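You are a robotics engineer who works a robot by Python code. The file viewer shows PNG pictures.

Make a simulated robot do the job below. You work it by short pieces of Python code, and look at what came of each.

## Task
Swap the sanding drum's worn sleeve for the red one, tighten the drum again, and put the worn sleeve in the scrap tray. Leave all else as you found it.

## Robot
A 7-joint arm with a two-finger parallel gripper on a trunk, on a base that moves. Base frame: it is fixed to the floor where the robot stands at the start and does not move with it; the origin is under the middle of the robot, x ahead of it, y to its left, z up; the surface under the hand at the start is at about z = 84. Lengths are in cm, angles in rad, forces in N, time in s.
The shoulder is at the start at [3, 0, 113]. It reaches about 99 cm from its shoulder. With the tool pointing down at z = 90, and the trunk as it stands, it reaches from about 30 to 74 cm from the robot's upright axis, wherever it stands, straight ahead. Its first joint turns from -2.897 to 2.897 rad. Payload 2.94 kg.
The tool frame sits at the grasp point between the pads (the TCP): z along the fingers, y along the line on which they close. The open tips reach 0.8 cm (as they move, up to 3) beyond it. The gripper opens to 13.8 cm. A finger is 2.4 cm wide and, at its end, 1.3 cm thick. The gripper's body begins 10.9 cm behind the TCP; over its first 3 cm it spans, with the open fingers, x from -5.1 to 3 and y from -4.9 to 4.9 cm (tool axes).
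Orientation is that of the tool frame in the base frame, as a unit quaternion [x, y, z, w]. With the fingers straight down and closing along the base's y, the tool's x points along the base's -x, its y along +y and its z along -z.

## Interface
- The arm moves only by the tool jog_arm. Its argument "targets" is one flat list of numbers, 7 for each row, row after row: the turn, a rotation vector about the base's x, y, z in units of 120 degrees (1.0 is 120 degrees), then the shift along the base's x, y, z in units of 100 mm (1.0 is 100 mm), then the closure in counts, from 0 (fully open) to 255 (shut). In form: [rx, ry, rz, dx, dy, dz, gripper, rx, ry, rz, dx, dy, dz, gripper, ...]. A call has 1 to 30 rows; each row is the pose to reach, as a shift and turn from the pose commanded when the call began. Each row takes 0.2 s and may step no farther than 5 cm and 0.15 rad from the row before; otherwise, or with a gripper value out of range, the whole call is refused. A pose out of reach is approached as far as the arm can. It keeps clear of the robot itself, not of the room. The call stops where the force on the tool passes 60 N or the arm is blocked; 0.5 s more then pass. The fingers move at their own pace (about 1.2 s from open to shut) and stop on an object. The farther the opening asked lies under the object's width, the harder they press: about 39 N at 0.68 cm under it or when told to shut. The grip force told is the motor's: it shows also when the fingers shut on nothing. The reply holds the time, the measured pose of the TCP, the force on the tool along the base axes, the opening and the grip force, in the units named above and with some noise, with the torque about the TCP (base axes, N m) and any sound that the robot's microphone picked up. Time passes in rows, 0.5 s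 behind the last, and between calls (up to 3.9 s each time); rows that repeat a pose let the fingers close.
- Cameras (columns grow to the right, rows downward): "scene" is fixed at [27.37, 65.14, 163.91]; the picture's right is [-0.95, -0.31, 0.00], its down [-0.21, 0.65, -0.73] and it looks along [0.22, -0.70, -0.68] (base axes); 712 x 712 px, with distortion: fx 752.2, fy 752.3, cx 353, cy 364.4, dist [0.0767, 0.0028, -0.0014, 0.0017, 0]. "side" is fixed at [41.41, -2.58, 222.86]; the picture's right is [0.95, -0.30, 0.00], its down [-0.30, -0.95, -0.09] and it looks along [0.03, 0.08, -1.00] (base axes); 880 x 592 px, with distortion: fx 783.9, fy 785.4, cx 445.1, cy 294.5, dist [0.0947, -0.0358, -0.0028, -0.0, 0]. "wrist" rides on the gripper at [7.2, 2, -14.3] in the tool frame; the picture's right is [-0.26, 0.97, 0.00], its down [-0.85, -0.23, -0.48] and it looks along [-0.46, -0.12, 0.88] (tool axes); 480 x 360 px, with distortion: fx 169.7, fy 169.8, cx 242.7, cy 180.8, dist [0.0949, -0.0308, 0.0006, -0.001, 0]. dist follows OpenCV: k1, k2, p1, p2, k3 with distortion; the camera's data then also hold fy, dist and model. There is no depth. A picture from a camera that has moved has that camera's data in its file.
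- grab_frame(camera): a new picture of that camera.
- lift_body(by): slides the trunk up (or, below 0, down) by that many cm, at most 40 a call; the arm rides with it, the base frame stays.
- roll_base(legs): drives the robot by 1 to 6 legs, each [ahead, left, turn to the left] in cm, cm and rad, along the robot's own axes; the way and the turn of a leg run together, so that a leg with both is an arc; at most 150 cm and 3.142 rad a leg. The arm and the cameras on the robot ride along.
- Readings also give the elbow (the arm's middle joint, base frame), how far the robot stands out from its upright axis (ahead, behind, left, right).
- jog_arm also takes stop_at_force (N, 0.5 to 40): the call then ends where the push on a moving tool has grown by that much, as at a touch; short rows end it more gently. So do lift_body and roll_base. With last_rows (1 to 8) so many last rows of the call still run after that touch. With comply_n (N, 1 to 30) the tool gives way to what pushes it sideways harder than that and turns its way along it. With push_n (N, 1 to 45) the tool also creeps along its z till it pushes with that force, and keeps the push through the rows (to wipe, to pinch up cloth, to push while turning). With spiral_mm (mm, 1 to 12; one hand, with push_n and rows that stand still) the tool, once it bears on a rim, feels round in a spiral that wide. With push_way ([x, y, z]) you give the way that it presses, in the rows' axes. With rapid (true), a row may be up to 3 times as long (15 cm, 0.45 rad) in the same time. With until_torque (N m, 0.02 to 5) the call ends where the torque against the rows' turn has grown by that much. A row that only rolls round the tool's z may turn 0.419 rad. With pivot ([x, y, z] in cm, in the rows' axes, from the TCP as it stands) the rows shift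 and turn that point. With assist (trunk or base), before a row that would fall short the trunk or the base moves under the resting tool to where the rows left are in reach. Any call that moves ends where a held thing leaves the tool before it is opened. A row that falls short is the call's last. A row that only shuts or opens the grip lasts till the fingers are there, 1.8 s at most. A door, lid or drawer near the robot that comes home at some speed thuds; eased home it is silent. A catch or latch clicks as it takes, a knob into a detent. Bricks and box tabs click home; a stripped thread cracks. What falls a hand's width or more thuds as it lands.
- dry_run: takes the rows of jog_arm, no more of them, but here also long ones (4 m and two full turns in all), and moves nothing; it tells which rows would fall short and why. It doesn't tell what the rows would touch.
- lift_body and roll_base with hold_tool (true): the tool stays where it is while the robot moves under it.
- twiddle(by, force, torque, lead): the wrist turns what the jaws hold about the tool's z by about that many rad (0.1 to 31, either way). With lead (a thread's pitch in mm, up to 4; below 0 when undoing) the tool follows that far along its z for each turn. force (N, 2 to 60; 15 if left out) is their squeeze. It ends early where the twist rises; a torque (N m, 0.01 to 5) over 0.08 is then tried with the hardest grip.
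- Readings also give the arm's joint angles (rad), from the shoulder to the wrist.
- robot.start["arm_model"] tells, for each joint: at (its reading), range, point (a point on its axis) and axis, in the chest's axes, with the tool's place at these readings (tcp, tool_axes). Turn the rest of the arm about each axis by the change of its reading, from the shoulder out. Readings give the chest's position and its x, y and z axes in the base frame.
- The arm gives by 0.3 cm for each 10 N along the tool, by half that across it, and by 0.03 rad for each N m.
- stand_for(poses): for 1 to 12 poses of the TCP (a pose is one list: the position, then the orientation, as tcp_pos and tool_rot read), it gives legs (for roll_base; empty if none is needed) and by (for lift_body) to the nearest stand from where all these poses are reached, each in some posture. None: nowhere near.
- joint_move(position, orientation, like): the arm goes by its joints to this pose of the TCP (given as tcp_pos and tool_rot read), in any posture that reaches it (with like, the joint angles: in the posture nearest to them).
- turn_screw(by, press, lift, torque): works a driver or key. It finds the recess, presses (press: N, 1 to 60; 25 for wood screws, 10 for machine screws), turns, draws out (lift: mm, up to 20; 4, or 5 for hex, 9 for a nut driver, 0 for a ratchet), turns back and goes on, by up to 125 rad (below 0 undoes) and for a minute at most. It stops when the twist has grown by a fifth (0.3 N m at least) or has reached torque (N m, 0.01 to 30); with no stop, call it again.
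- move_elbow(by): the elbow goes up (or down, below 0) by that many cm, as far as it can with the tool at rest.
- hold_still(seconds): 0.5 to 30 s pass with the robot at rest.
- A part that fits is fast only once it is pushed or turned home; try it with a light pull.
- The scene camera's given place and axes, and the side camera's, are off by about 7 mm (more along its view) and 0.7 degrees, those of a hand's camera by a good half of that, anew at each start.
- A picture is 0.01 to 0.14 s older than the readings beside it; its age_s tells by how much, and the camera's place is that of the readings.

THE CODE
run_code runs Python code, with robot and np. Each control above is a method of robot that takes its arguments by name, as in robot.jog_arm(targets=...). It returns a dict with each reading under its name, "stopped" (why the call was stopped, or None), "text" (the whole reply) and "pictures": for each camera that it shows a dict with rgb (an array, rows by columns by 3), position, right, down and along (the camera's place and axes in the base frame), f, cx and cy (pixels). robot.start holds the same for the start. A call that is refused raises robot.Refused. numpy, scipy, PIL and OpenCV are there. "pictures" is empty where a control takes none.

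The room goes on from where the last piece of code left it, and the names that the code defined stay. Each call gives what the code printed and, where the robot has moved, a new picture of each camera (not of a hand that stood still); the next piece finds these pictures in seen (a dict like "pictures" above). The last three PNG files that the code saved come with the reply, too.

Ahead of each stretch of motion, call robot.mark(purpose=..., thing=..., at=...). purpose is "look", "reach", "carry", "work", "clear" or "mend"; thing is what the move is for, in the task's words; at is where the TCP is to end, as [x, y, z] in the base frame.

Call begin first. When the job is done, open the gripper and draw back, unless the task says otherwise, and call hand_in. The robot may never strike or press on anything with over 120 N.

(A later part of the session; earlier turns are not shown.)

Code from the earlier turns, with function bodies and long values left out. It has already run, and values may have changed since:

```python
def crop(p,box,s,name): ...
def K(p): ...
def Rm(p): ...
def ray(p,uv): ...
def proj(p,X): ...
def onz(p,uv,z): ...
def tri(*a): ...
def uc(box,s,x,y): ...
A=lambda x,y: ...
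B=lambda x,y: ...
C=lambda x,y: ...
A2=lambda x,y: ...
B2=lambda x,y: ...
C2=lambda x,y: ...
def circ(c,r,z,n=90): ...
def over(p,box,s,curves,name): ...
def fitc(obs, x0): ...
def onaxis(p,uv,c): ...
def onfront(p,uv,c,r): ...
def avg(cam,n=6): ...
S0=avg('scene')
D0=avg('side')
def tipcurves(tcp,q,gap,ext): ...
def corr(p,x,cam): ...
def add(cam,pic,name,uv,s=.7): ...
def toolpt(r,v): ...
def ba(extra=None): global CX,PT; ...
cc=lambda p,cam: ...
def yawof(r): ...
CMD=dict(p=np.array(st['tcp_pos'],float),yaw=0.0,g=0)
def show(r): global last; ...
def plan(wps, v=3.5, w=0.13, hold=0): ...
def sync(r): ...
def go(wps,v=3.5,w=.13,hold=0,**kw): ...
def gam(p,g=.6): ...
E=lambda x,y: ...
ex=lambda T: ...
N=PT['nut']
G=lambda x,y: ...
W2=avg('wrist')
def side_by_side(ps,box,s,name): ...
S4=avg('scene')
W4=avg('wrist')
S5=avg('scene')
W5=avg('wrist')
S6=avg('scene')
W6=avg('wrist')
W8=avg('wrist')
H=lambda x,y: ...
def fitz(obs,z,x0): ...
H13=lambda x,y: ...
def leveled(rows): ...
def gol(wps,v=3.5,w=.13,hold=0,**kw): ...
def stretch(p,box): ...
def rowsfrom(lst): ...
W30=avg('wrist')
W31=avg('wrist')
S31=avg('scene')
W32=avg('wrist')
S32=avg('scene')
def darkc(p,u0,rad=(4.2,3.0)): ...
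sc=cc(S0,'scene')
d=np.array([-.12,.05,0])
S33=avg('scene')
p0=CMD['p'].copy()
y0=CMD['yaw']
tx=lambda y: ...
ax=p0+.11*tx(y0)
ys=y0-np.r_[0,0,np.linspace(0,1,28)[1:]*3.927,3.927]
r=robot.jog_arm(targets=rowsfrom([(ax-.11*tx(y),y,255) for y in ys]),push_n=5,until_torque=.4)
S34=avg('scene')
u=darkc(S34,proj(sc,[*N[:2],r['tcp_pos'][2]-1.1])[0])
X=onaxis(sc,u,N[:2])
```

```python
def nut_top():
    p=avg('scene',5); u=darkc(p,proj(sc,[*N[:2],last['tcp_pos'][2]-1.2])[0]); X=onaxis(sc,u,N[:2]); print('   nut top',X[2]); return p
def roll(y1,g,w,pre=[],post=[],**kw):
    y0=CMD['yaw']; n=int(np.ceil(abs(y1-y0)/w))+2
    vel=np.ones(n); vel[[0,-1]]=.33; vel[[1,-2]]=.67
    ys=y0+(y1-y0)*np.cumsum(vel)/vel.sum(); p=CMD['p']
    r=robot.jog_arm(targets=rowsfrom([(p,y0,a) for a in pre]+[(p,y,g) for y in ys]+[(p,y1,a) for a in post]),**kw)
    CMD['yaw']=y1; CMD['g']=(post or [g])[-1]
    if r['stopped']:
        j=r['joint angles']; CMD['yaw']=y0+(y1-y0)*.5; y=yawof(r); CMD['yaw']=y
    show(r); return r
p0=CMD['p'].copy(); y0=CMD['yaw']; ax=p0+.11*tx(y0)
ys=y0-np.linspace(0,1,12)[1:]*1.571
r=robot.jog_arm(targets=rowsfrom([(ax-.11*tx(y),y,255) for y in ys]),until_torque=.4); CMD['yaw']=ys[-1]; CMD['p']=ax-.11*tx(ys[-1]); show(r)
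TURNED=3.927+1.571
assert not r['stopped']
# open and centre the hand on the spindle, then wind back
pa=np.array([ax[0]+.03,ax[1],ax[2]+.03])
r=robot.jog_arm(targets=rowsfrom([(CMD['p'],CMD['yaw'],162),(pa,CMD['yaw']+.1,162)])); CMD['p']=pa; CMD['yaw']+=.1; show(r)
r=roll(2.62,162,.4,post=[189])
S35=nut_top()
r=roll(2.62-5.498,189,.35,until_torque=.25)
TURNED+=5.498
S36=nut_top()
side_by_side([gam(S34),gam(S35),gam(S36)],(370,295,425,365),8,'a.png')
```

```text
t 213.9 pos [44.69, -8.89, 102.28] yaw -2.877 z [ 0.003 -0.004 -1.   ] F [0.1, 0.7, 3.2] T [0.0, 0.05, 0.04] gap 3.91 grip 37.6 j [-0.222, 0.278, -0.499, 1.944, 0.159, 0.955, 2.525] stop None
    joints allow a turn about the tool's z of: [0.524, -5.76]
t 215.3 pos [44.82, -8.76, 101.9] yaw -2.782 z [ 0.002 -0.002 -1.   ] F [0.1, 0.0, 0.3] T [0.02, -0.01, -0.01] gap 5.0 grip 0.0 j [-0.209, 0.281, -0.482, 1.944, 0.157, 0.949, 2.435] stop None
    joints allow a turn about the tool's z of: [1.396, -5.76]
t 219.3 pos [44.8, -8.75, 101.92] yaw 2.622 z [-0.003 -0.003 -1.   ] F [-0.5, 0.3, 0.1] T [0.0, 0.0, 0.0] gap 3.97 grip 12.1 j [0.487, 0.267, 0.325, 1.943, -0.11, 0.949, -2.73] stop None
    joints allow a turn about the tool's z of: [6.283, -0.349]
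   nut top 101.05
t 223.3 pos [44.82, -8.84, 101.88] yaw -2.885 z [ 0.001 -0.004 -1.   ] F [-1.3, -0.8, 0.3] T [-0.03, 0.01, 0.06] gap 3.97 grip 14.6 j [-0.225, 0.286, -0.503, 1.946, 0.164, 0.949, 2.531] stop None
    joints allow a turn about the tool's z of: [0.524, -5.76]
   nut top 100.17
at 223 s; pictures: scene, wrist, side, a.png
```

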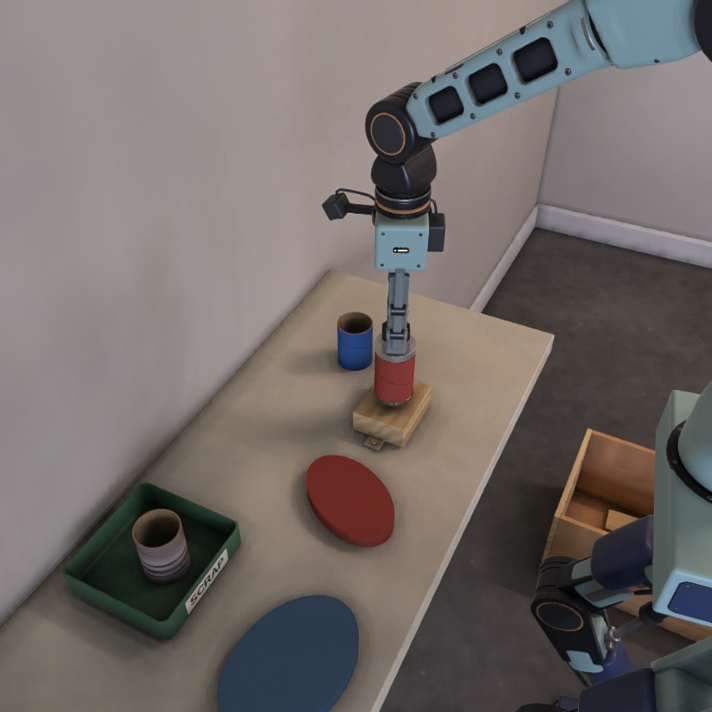

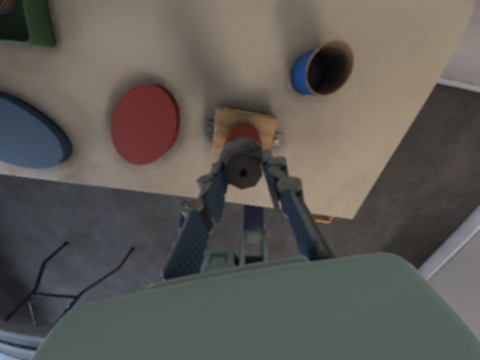

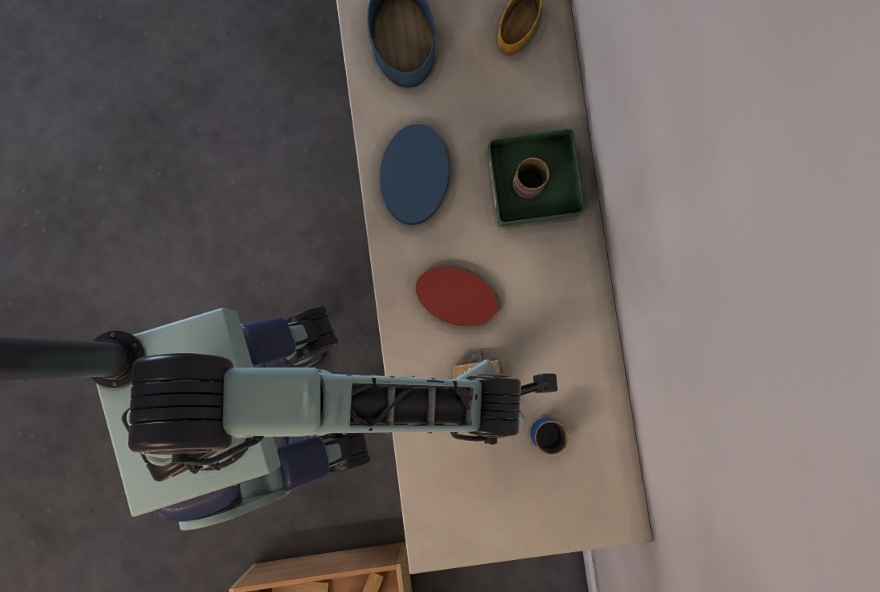

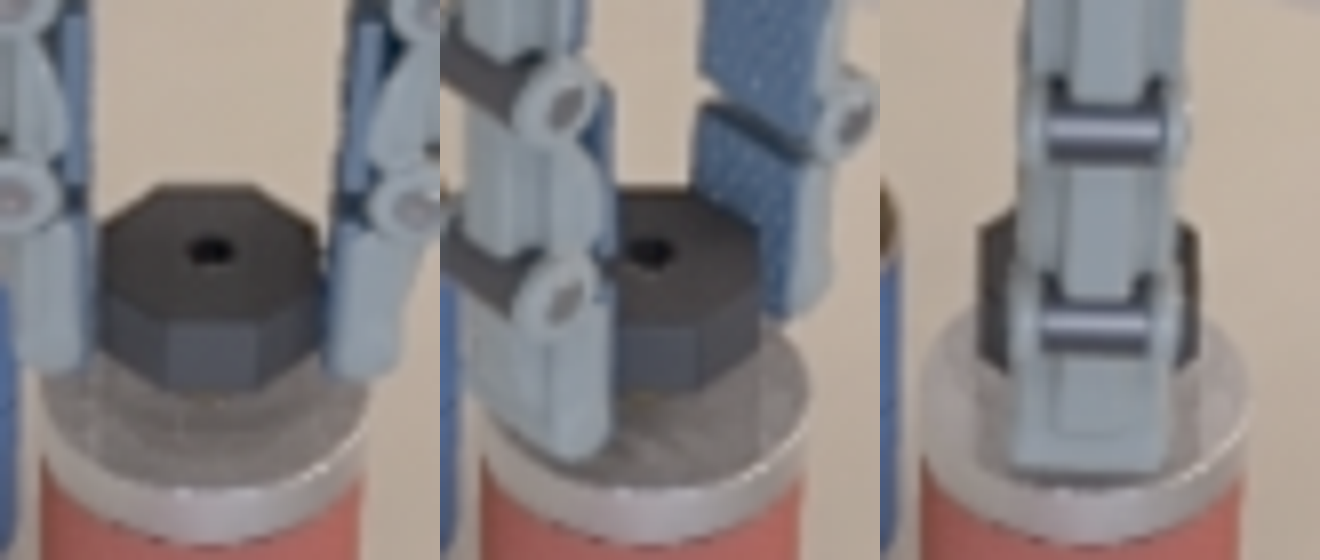

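```python
r=roll(2.62,162,.4,pre=[162],post=[189])
S37=nut_top()
r=roll(2.62-5.498,189,.35,until_torque=.25)
TURNED+=5.498
if not r['stopped']:
    r=roll(2.62,162,.4,pre=[162],post=[189])
    S38=nut_top()
    side_by_side([gam(S37),gam(S38),gam(S4)],(370,295,425,365),8,'a.png')
```

```text
t 228.0 pos [44.78, -8.81, 102.21] yaw 2.618 z [ 0.003 -0.005 -1.   ] F [-0.1, 0.4, 0.1] T [-0.01, -0.03, 0.02] gap 3.92 grip 14.8 j [0.489, 0.264, 0.325, 1.944, -0.11, 0.946, -2.728] stop None
    joints allow a turn about the tool's z of: [6.283, -0.349]
   nut top 100.96
t 232.5 pos [44.83, -8.86, 101.87] yaw -2.879 z [ 0.004 -0.003 -1.   ] F [0.2, 0.1, 0.1] T [-0.02, -0.06, -0.04] gap 3.92 grip 15.0 j [-0.225, 0.281, -0.499, 1.948, 0.161, 0.946, 2.527] stop None
    joints allow a turn about the tool's z of: [0.524, -5.76]
t 238.1 pos [44.81, -8.79, 102.21] yaw 2.620 z [ 0.004 -0.001 -1.   ] F [0.3, 0.2, 2.5] T [0.0, 0.02, 0.02] gap 3.96 grip 18.3 j [0.487, 0.264, 0.321, 1.943, -0.101, 0.948, -2.738] stop None
    joints allow a turn about the tool's z of: [6.283, -0.349]
   nut top 100.84
at 238 s; pictures: scene, wrist, side, a.png
```

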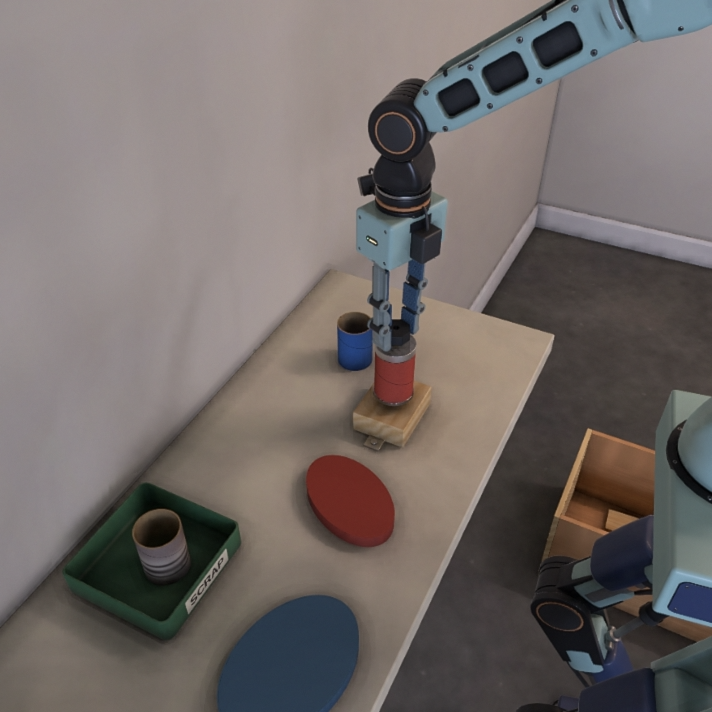

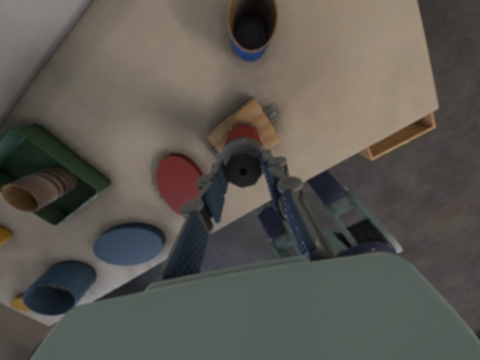

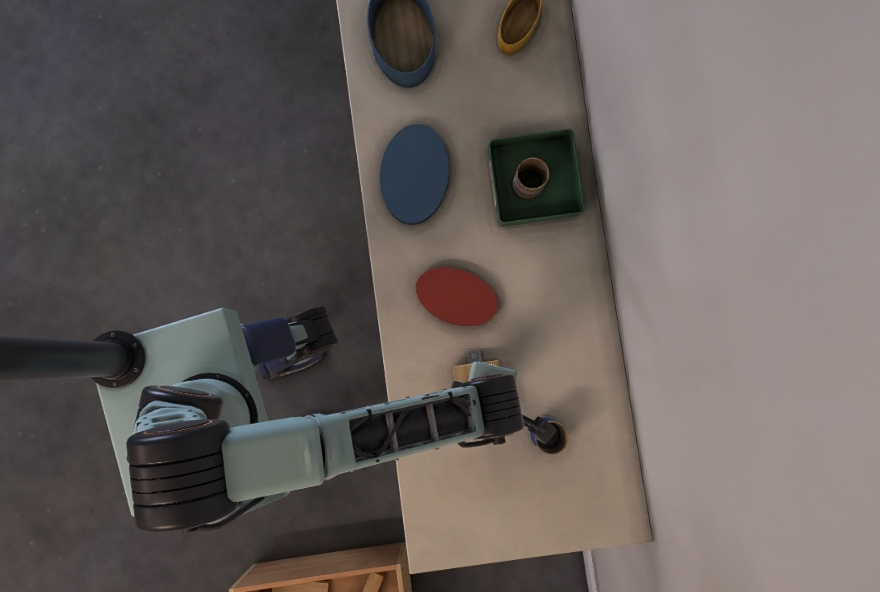

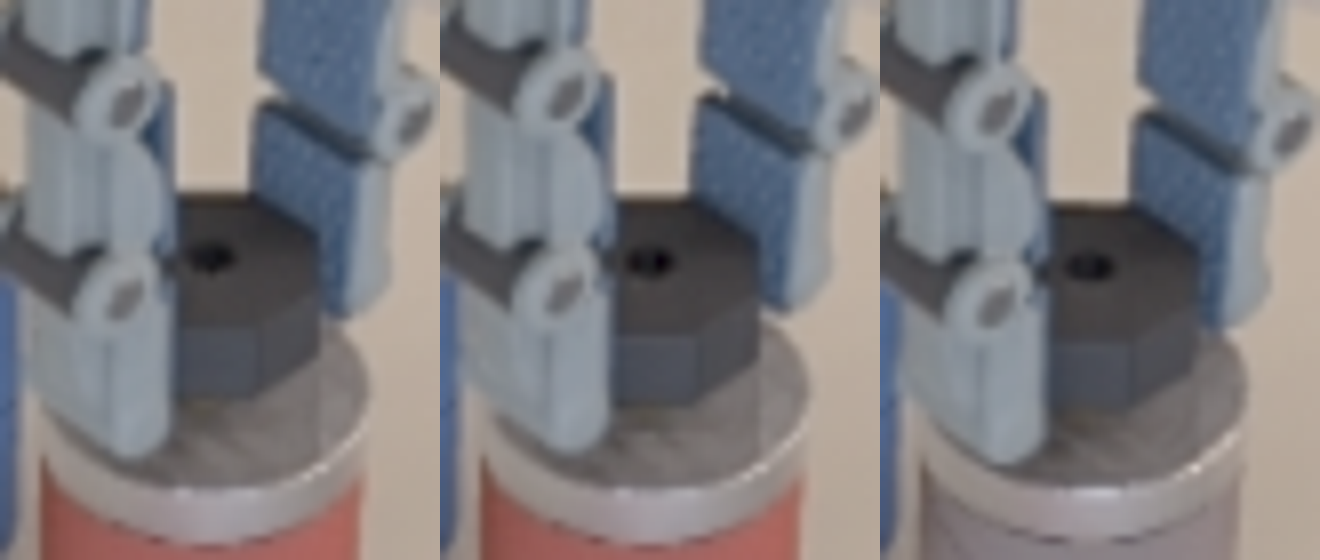

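```python
r=roll(2.62-5.498,189,.33,until_torque=.25)
TURNED+=5.498
if not r['stopped']:
    pa=CMD['p']+[0,0,-.12]
    r=robot.jog_arm(targets=rowsfrom([(CMD['p'],CMD['yaw'],162),(pa,CMD['yaw']+.1,162)])); CMD['p']=pa; CMD['yaw']+=.1; show(r)
    r=roll(2.62,162,.4,post=[255])
    S39=nut_top()
    side_by_side([gam(S38),gam(S39),gam(S4)],(370,295,425,365),8,'a.png')
```

```text
t 242.3 pos [44.85, -8.88, 102.13] yaw -2.881 z [ 0.002  0.    -1.   ] F [0.3, 0.2, -0.2] T [0.0, -0.01, 0.02] gap 3.96 grip 18.4 j [-0.227, 0.283, -0.506, 1.944, 0.169, 0.951, 2.519] stop None
    joints allow a turn about the tool's z of: [0.524, -5.76]
t 243.3 pos [44.77, -8.93, 101.89] yaw -2.778 z [ 0.004  0.003 -1.   ] F [0.3, -1.0, -0.1] T [0.0, -0.03, -0.01] gap 5.02 grip 0.2 j [-0.211, 0.283, -0.489, 1.944, 0.164, 0.949, 2.423] stop None
    joints allow a turn about the tool's z of: [1.396, -5.76]
t 248.0 pos [44.81, -8.9, 101.91] yaw 2.616 z [-0.003 -0.005 -1.   ] F [-0.3, 0.0, 0.4] T [0.01, -0.01, 0.04] gap 3.91 grip 38.5 j [0.487, 0.269, 0.325, 1.941, -0.11, 0.948, -2.724] stop None
    joints allow a turn about the tool's z of: [6.283, -0.349]
   nut top 100.76
at 248 s; pictures: scene, wrist, side, a.png
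```

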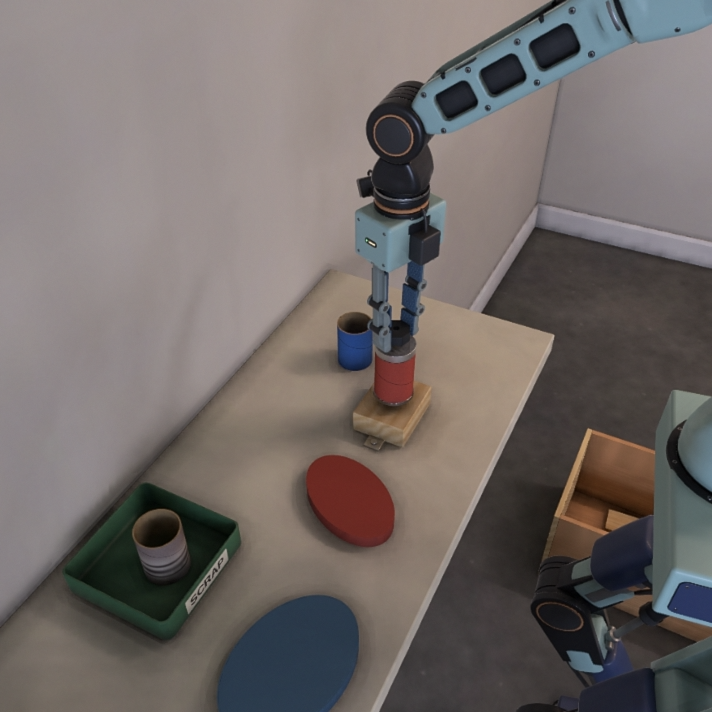

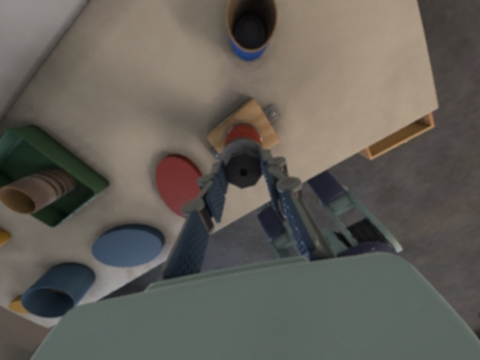

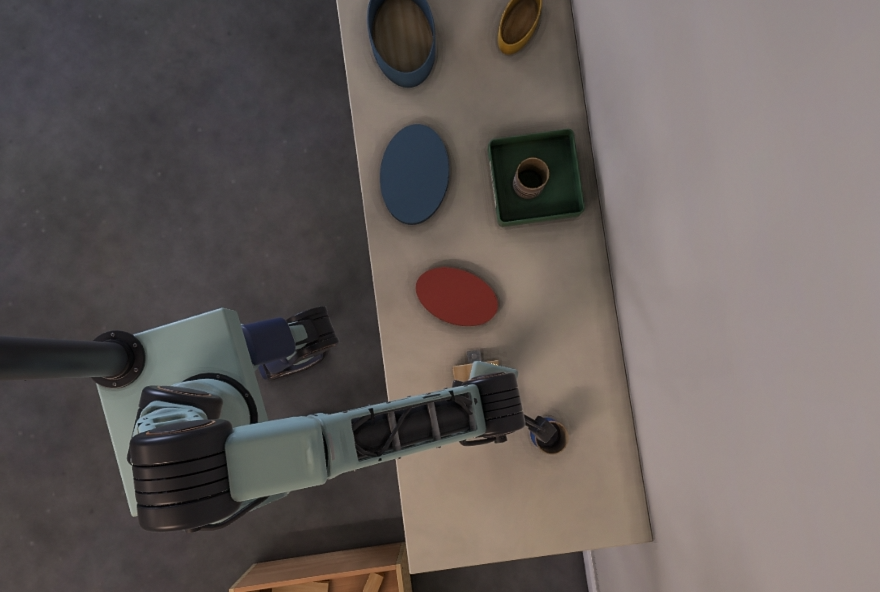

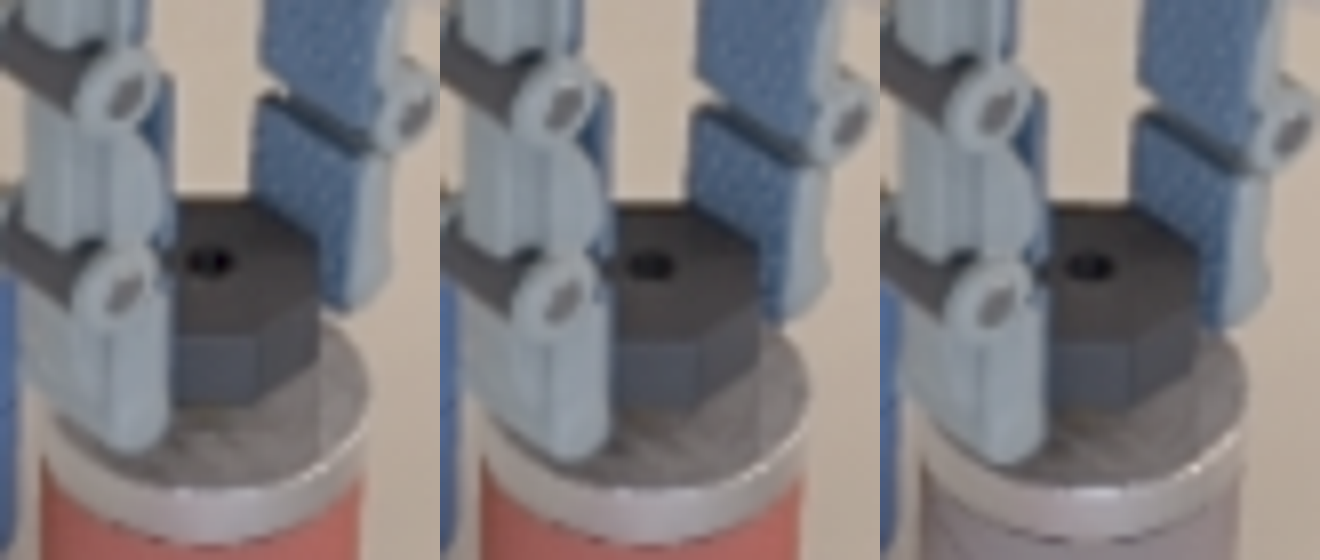

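```python
robot.mark(purpose='work',thing="the drum's nut (tighten)",at=[44.8,-8.85,101.9])
steps=np.r_[.12,.25,[.3]*6,.24,.18,[.14]*20]
y0=CMD['yaw']; ys=y0-np.cumsum(steps); print(ys[-1])
r=robot.jog_arm(targets=rowsfrom([(CMD['p'],y,255) for y in ys]),until_torque=.2); show(r)
CMD['yaw']=yawof(r)
W40=avg('wrist');S40=avg('scene')
side_by_side([gam(W39) if 'W39' in globals() else gam(W2),gam(W40)],(210,125,280,200),8,'b.png')
side_by_side([gam(S0),gam(S40)],(365,312,425,412),8,'a.png')
```

```text
-2.7699999999999987
t 251.8 pos [44.78, -8.9, 101.84] yaw -0.754 z [ 0.003  0.001 -1.   ] F [0.3, 0.4, 0.2] T [0.03, -0.03, -0.2] gap 3.91 grip 38.0 j [0.059, 0.26, -0.175, 1.944, 0.059, 0.941, 0.492] stop stopped in row 17: the torque grew by the amount asked; the commanded pose is now the measured one
    joints allow a turn about the tool's z of: [3.491, -3.665]
    stopped in row 17: the torque grew by the amount asked; the commanded pose is now the measured one
at 252 s; pictures: scene, wrist, side, b.png, a.png
```

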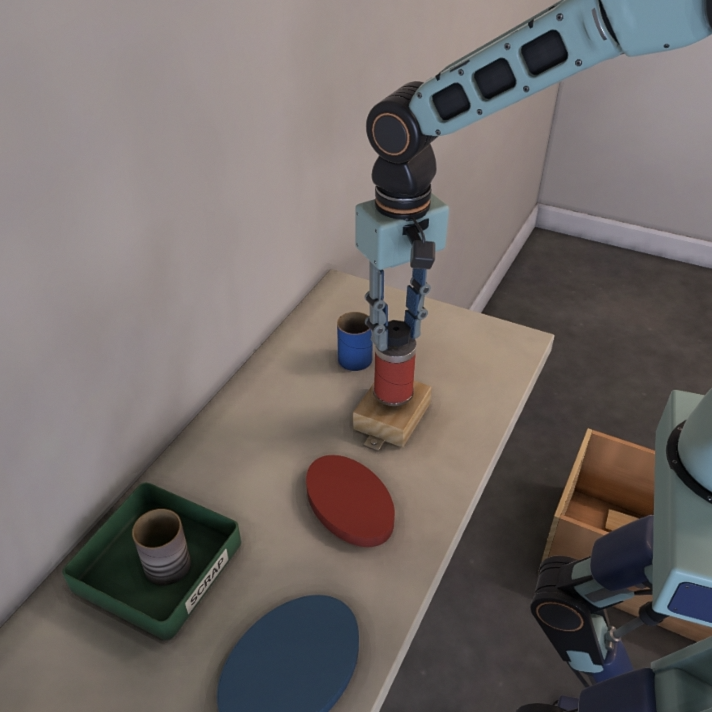

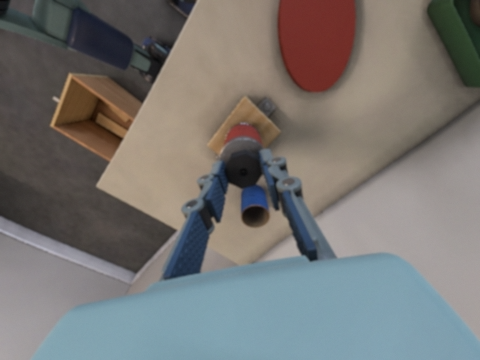

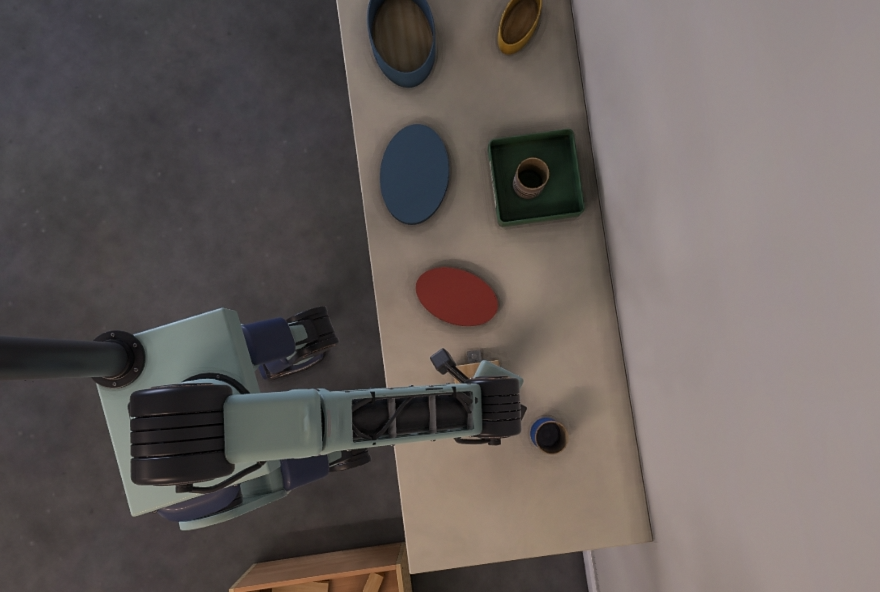

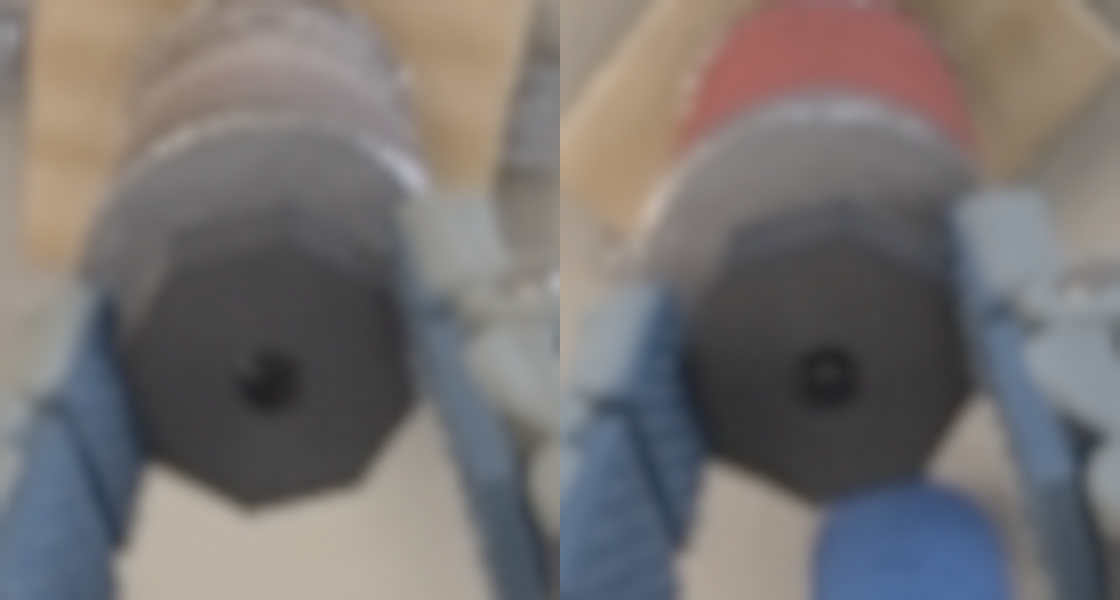

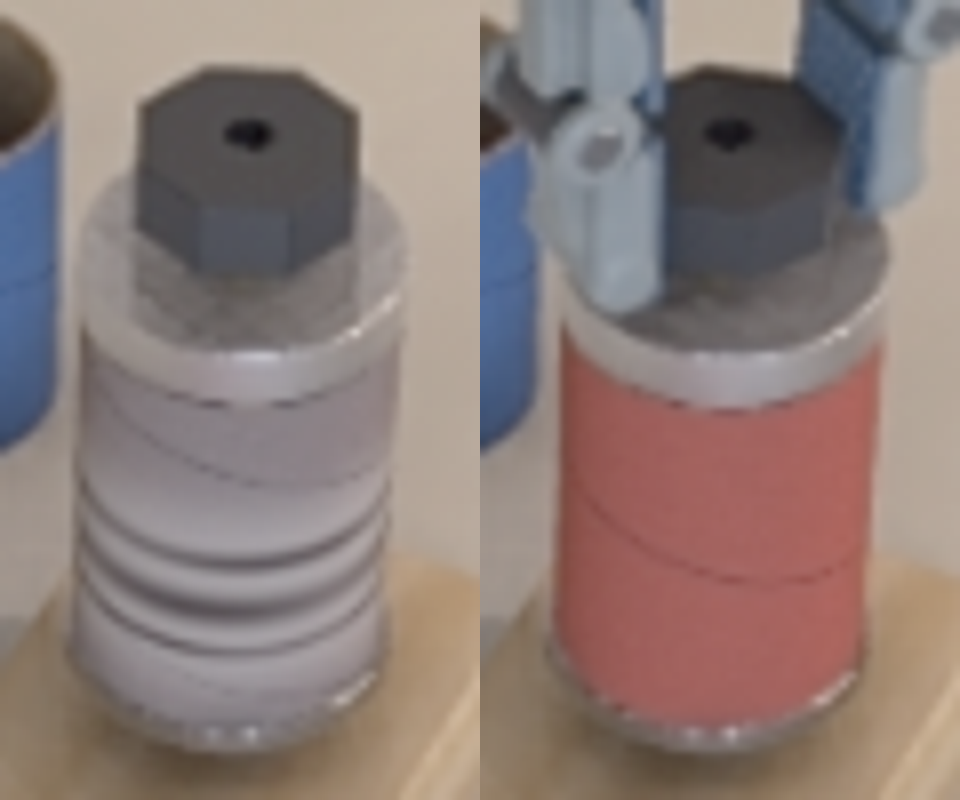

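```python
sync(r)
y0=CMD['yaw']; ys=y0-np.arange(1,21)*.025
r=robot.jog_arm(targets=rowsfrom([(CMD['p'],y,255) for y in ys]),until_torque=.7); show(r)
sync(r)
W41=avg('wrist');S41=avg('scene')
side_by_side([gam(W40),gam(W41)],(210,125,280,200),8,'b.png')
side_by_side([gam(S40),gam(S41)],(365,312,425,412),8,'a.png')
```

```text
t 258.1 pos [44.87, -8.92, 101.73] yaw -1.228 z [ 0.001  0.002 -1.   ] F [0.2, -0.6, -0.1] T [0.0, 0.04, 0.66] gap 3.87 grip 36.8 j [-0.003, 0.264, -0.244, 1.944, 0.08, 0.941, 0.948] stop None
    joints allow a turn about the tool's z of: [2.967, -4.189]
at 258 s; pictures: scene, wrist, side, b.png, a.png
```

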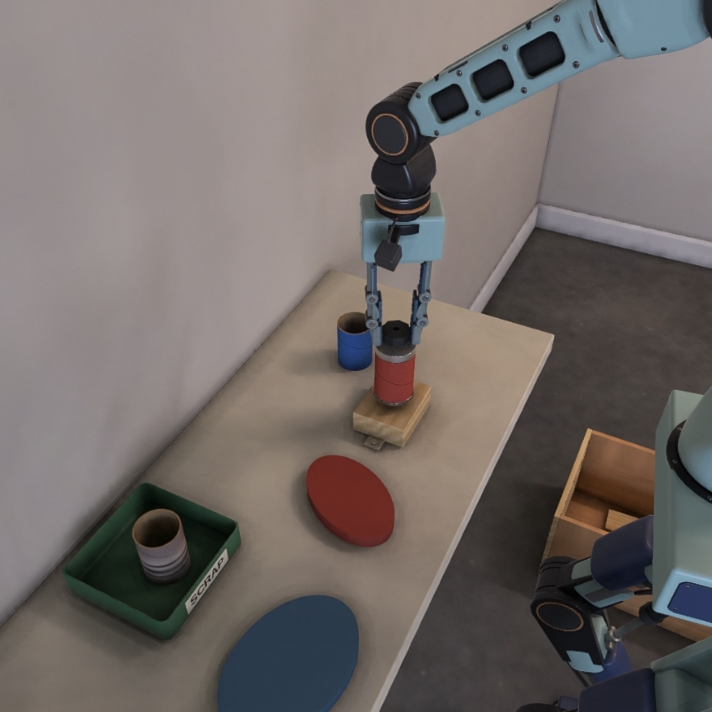

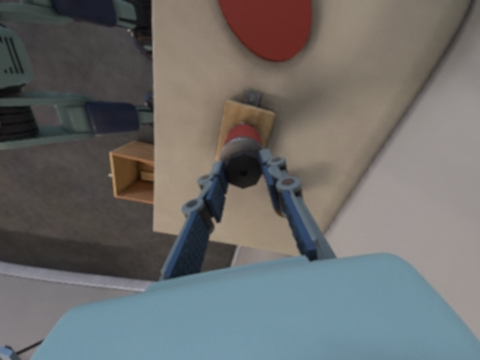

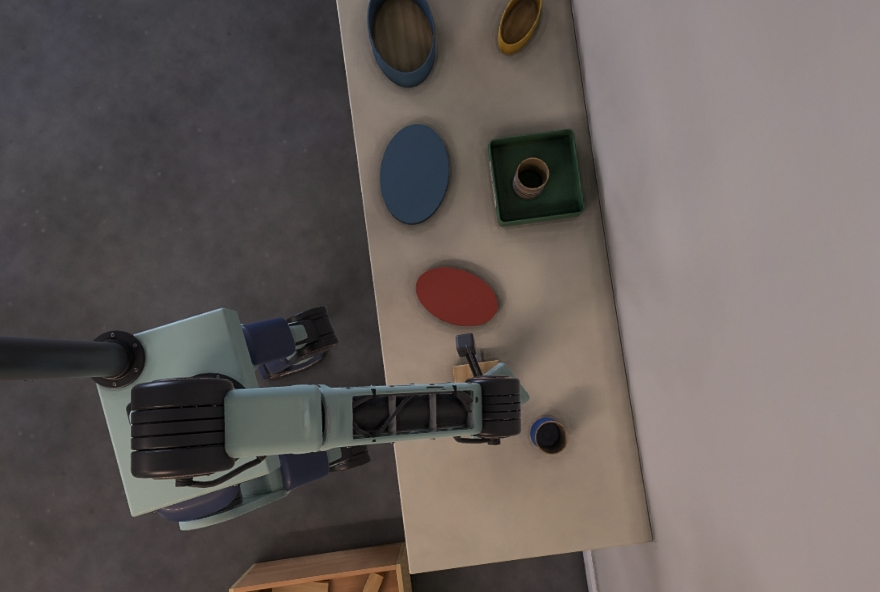

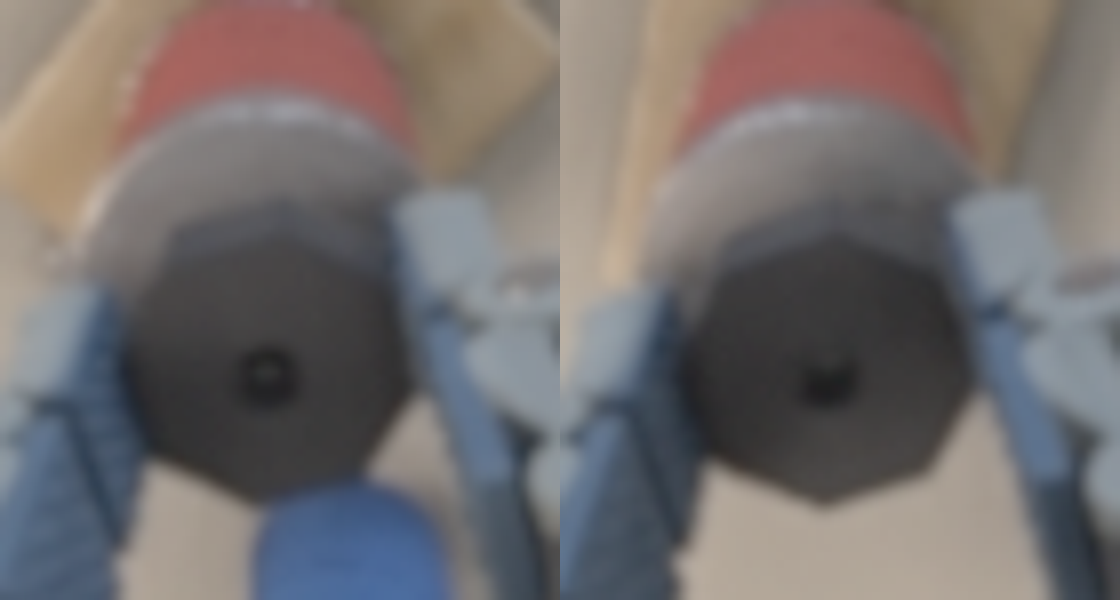

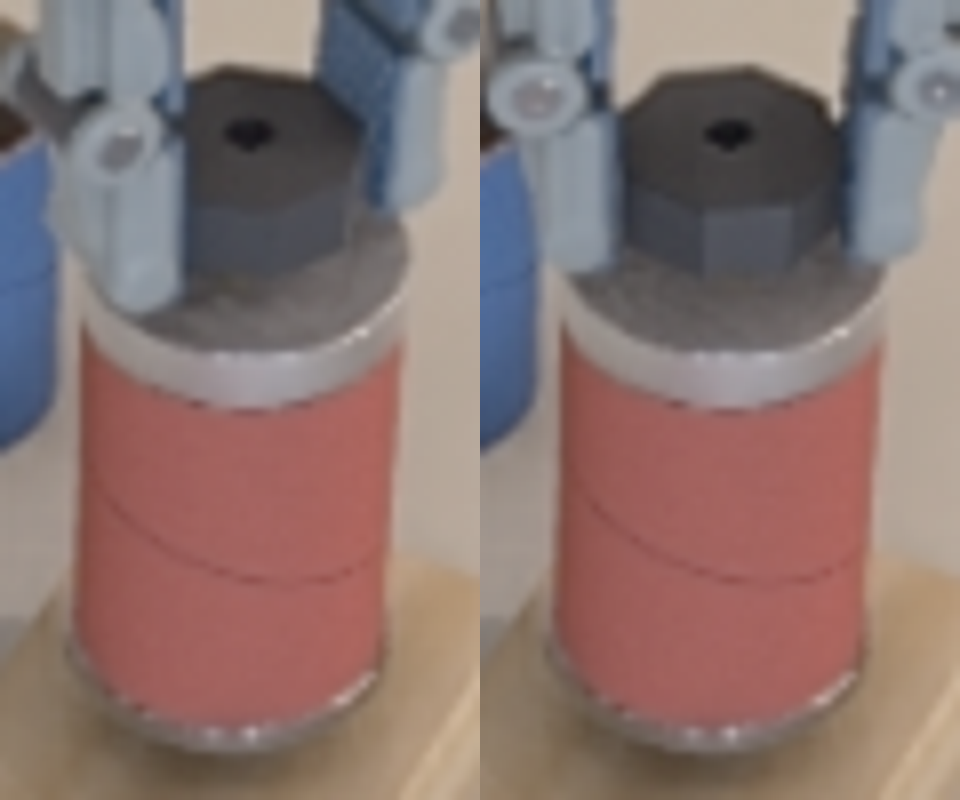

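```python
p0=CMD['p'].copy(); y0=CMD['yaw']
robot.mark(purpose='clear',thing="the drum's nut",at=[p0[0]-1.5,p0[1],115])
r=robot.jog_arm(targets=rowsfrom([(p0,y0+.025,140)])); CMD['yaw']=y0+.025; CMD['g']=140; show(r)
r=go([(p0+[0,0,5],CMD['yaw'],80),([p0[0]-1.5,p0[1],115],CMD['yaw'],0)],v=3,hold=1)
S42=avg('scene');D42=avg('side');W42=avg('wrist')
side_by_side([gam(S0),gam(S41),gam(S42)],(365,312,425,412),8,'a.png')
side_by_side([S0,S42],(30,260,570,712),1.3,'b.png')
side_by_side([D0,D42],(340,0,680,592),1.5,'c.png')
```

```text
t 258.8 pos [44.87, -8.92, 101.73] yaw -1.221 z [ 0.001  0.002 -1.   ] F [-0.9, 0.0, -0.2] T [0.0, 0.02, 0.02] gap 6.25 grip 0.2 j [-0.002, 0.264, -0.244, 1.944, 0.08, 0.941, 0.941] stop None
    joints allow a turn about the tool's z of: [2.967, -4.189]
t 260.6 pos [43.32, -8.88, 115.19] yaw -1.223 z [ 0.01  -0.002 -1.   ] F [-0.4, 0.4, -0.8] T [0.01, 0.03, -0.01] gap 13.76 grip 0.0 j [-0.017, 0.087, -0.251, 1.761, 0.024, 1.288, 0.983] stop None
    joints allow a turn about the tool's z of: [1.92, -4.014]
at 261 s; pictures: scene, wrist, side, a.png, b.png, c.png
```

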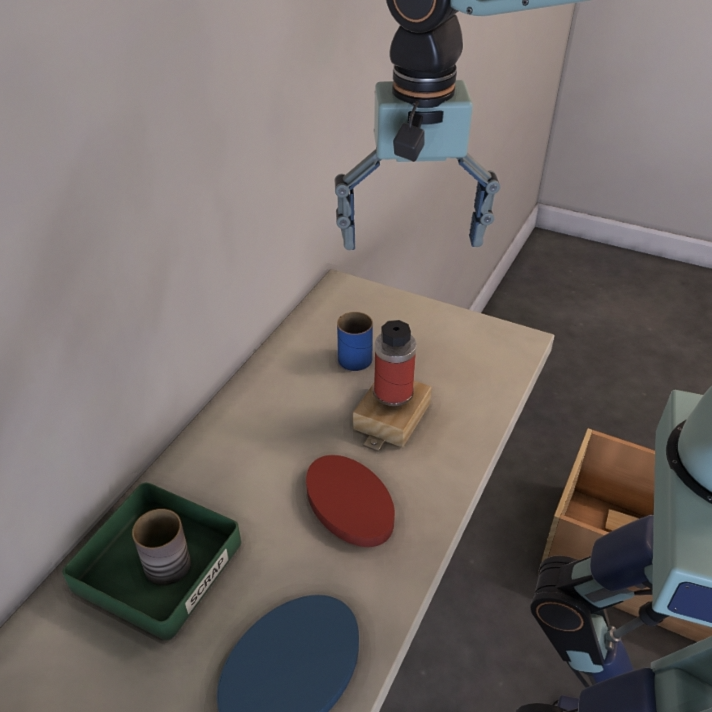

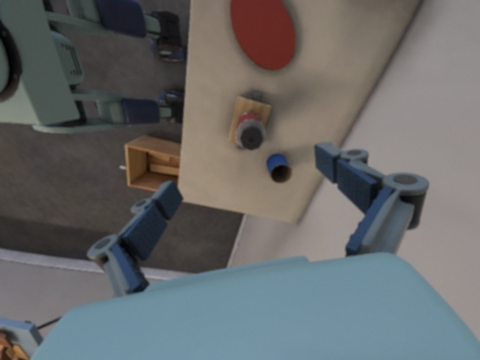

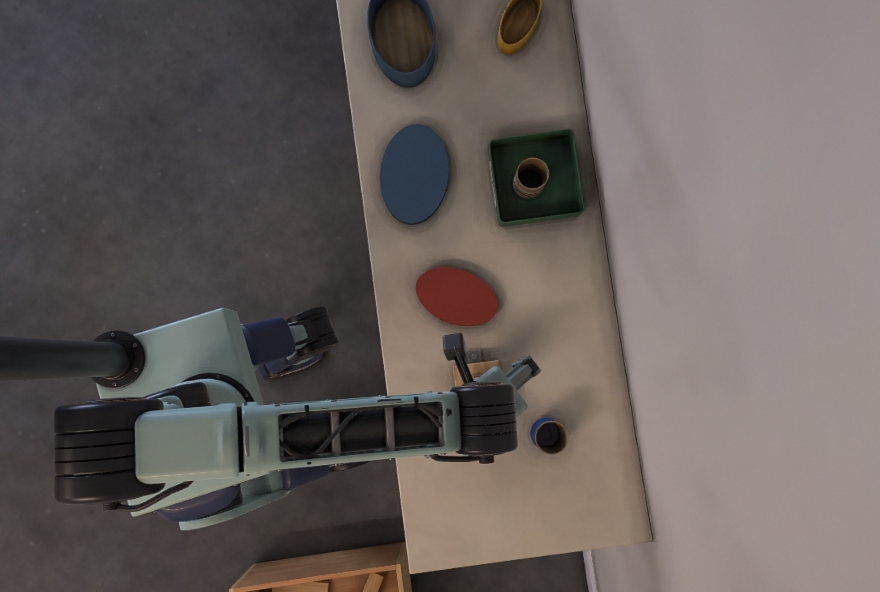

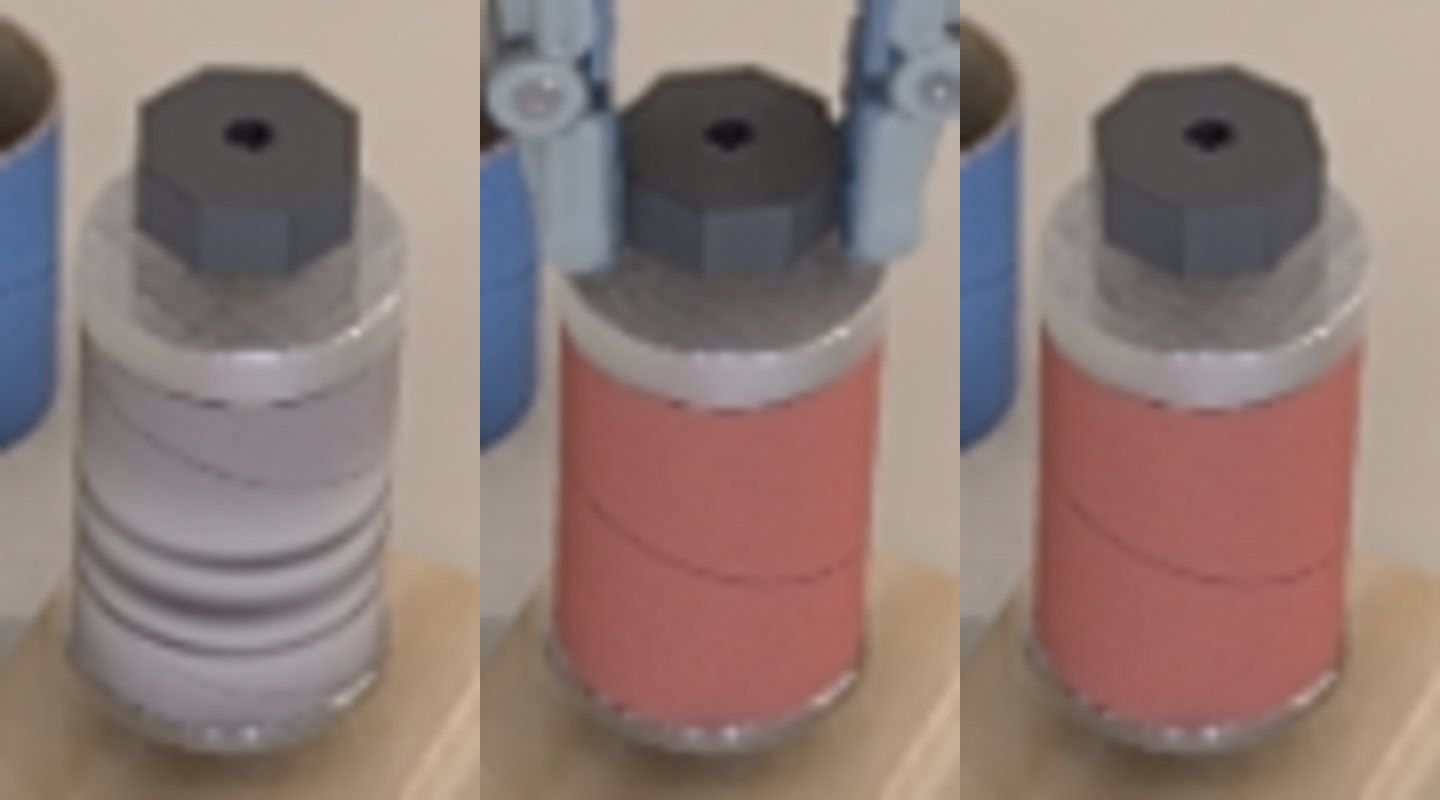

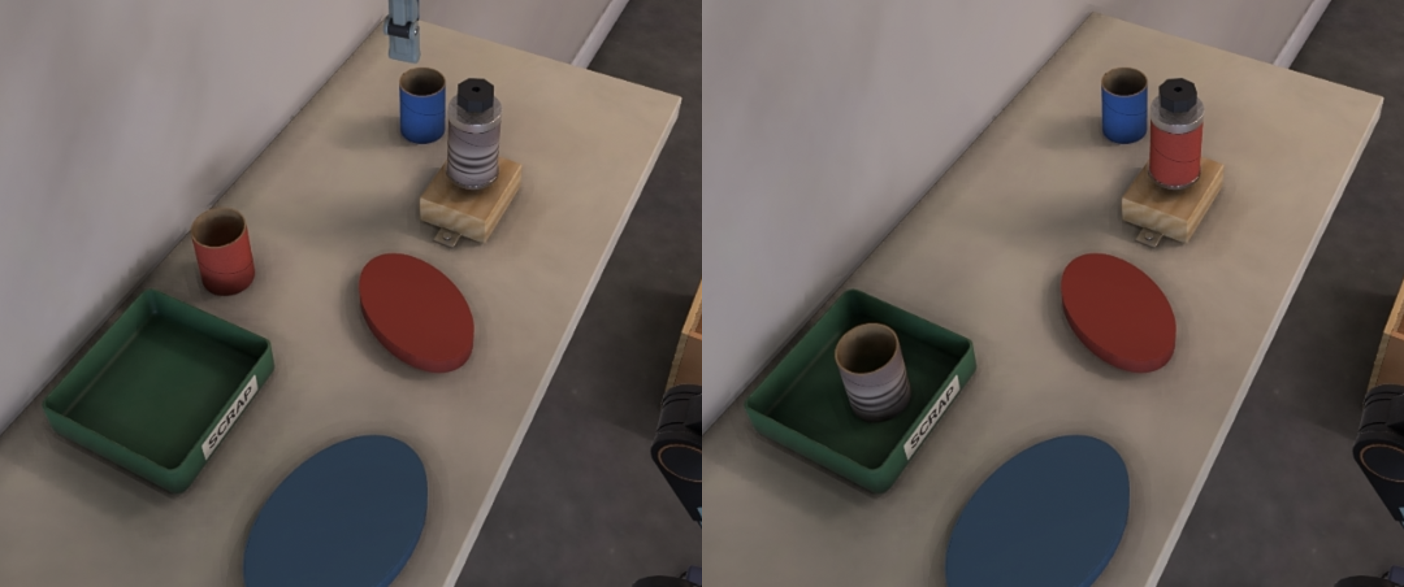

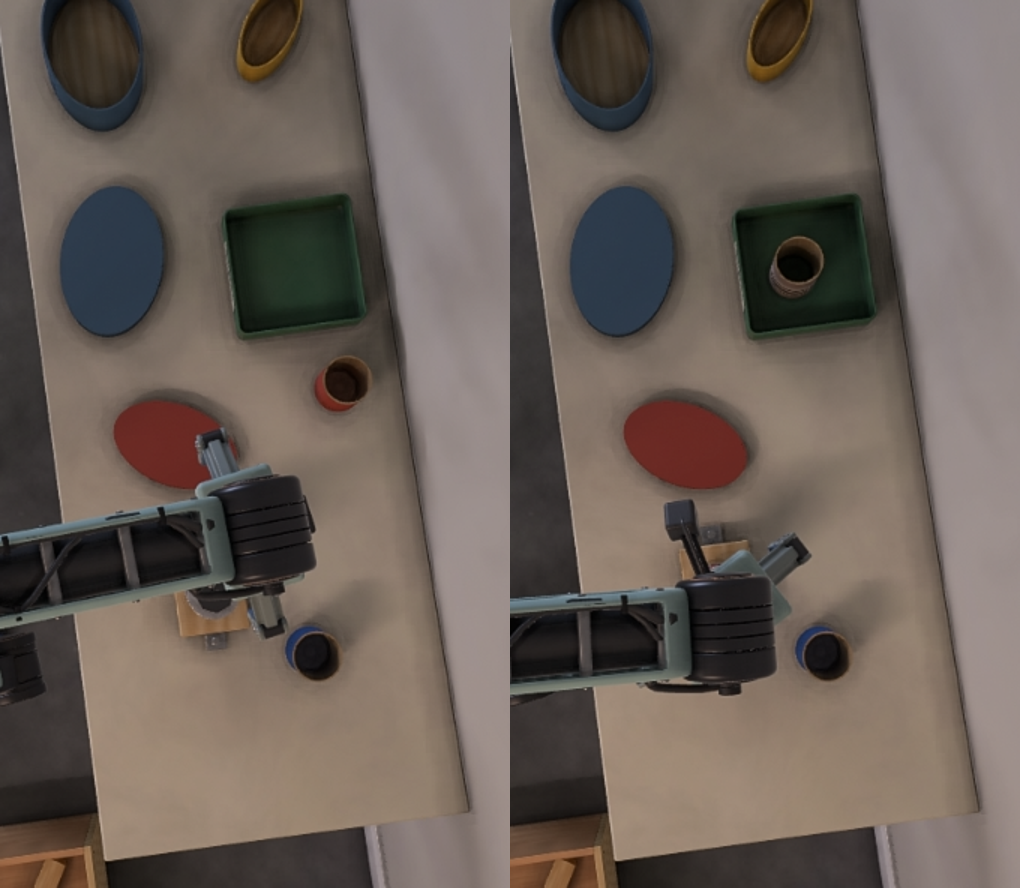

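Request:
hand_in()

```text
Handed in.
```

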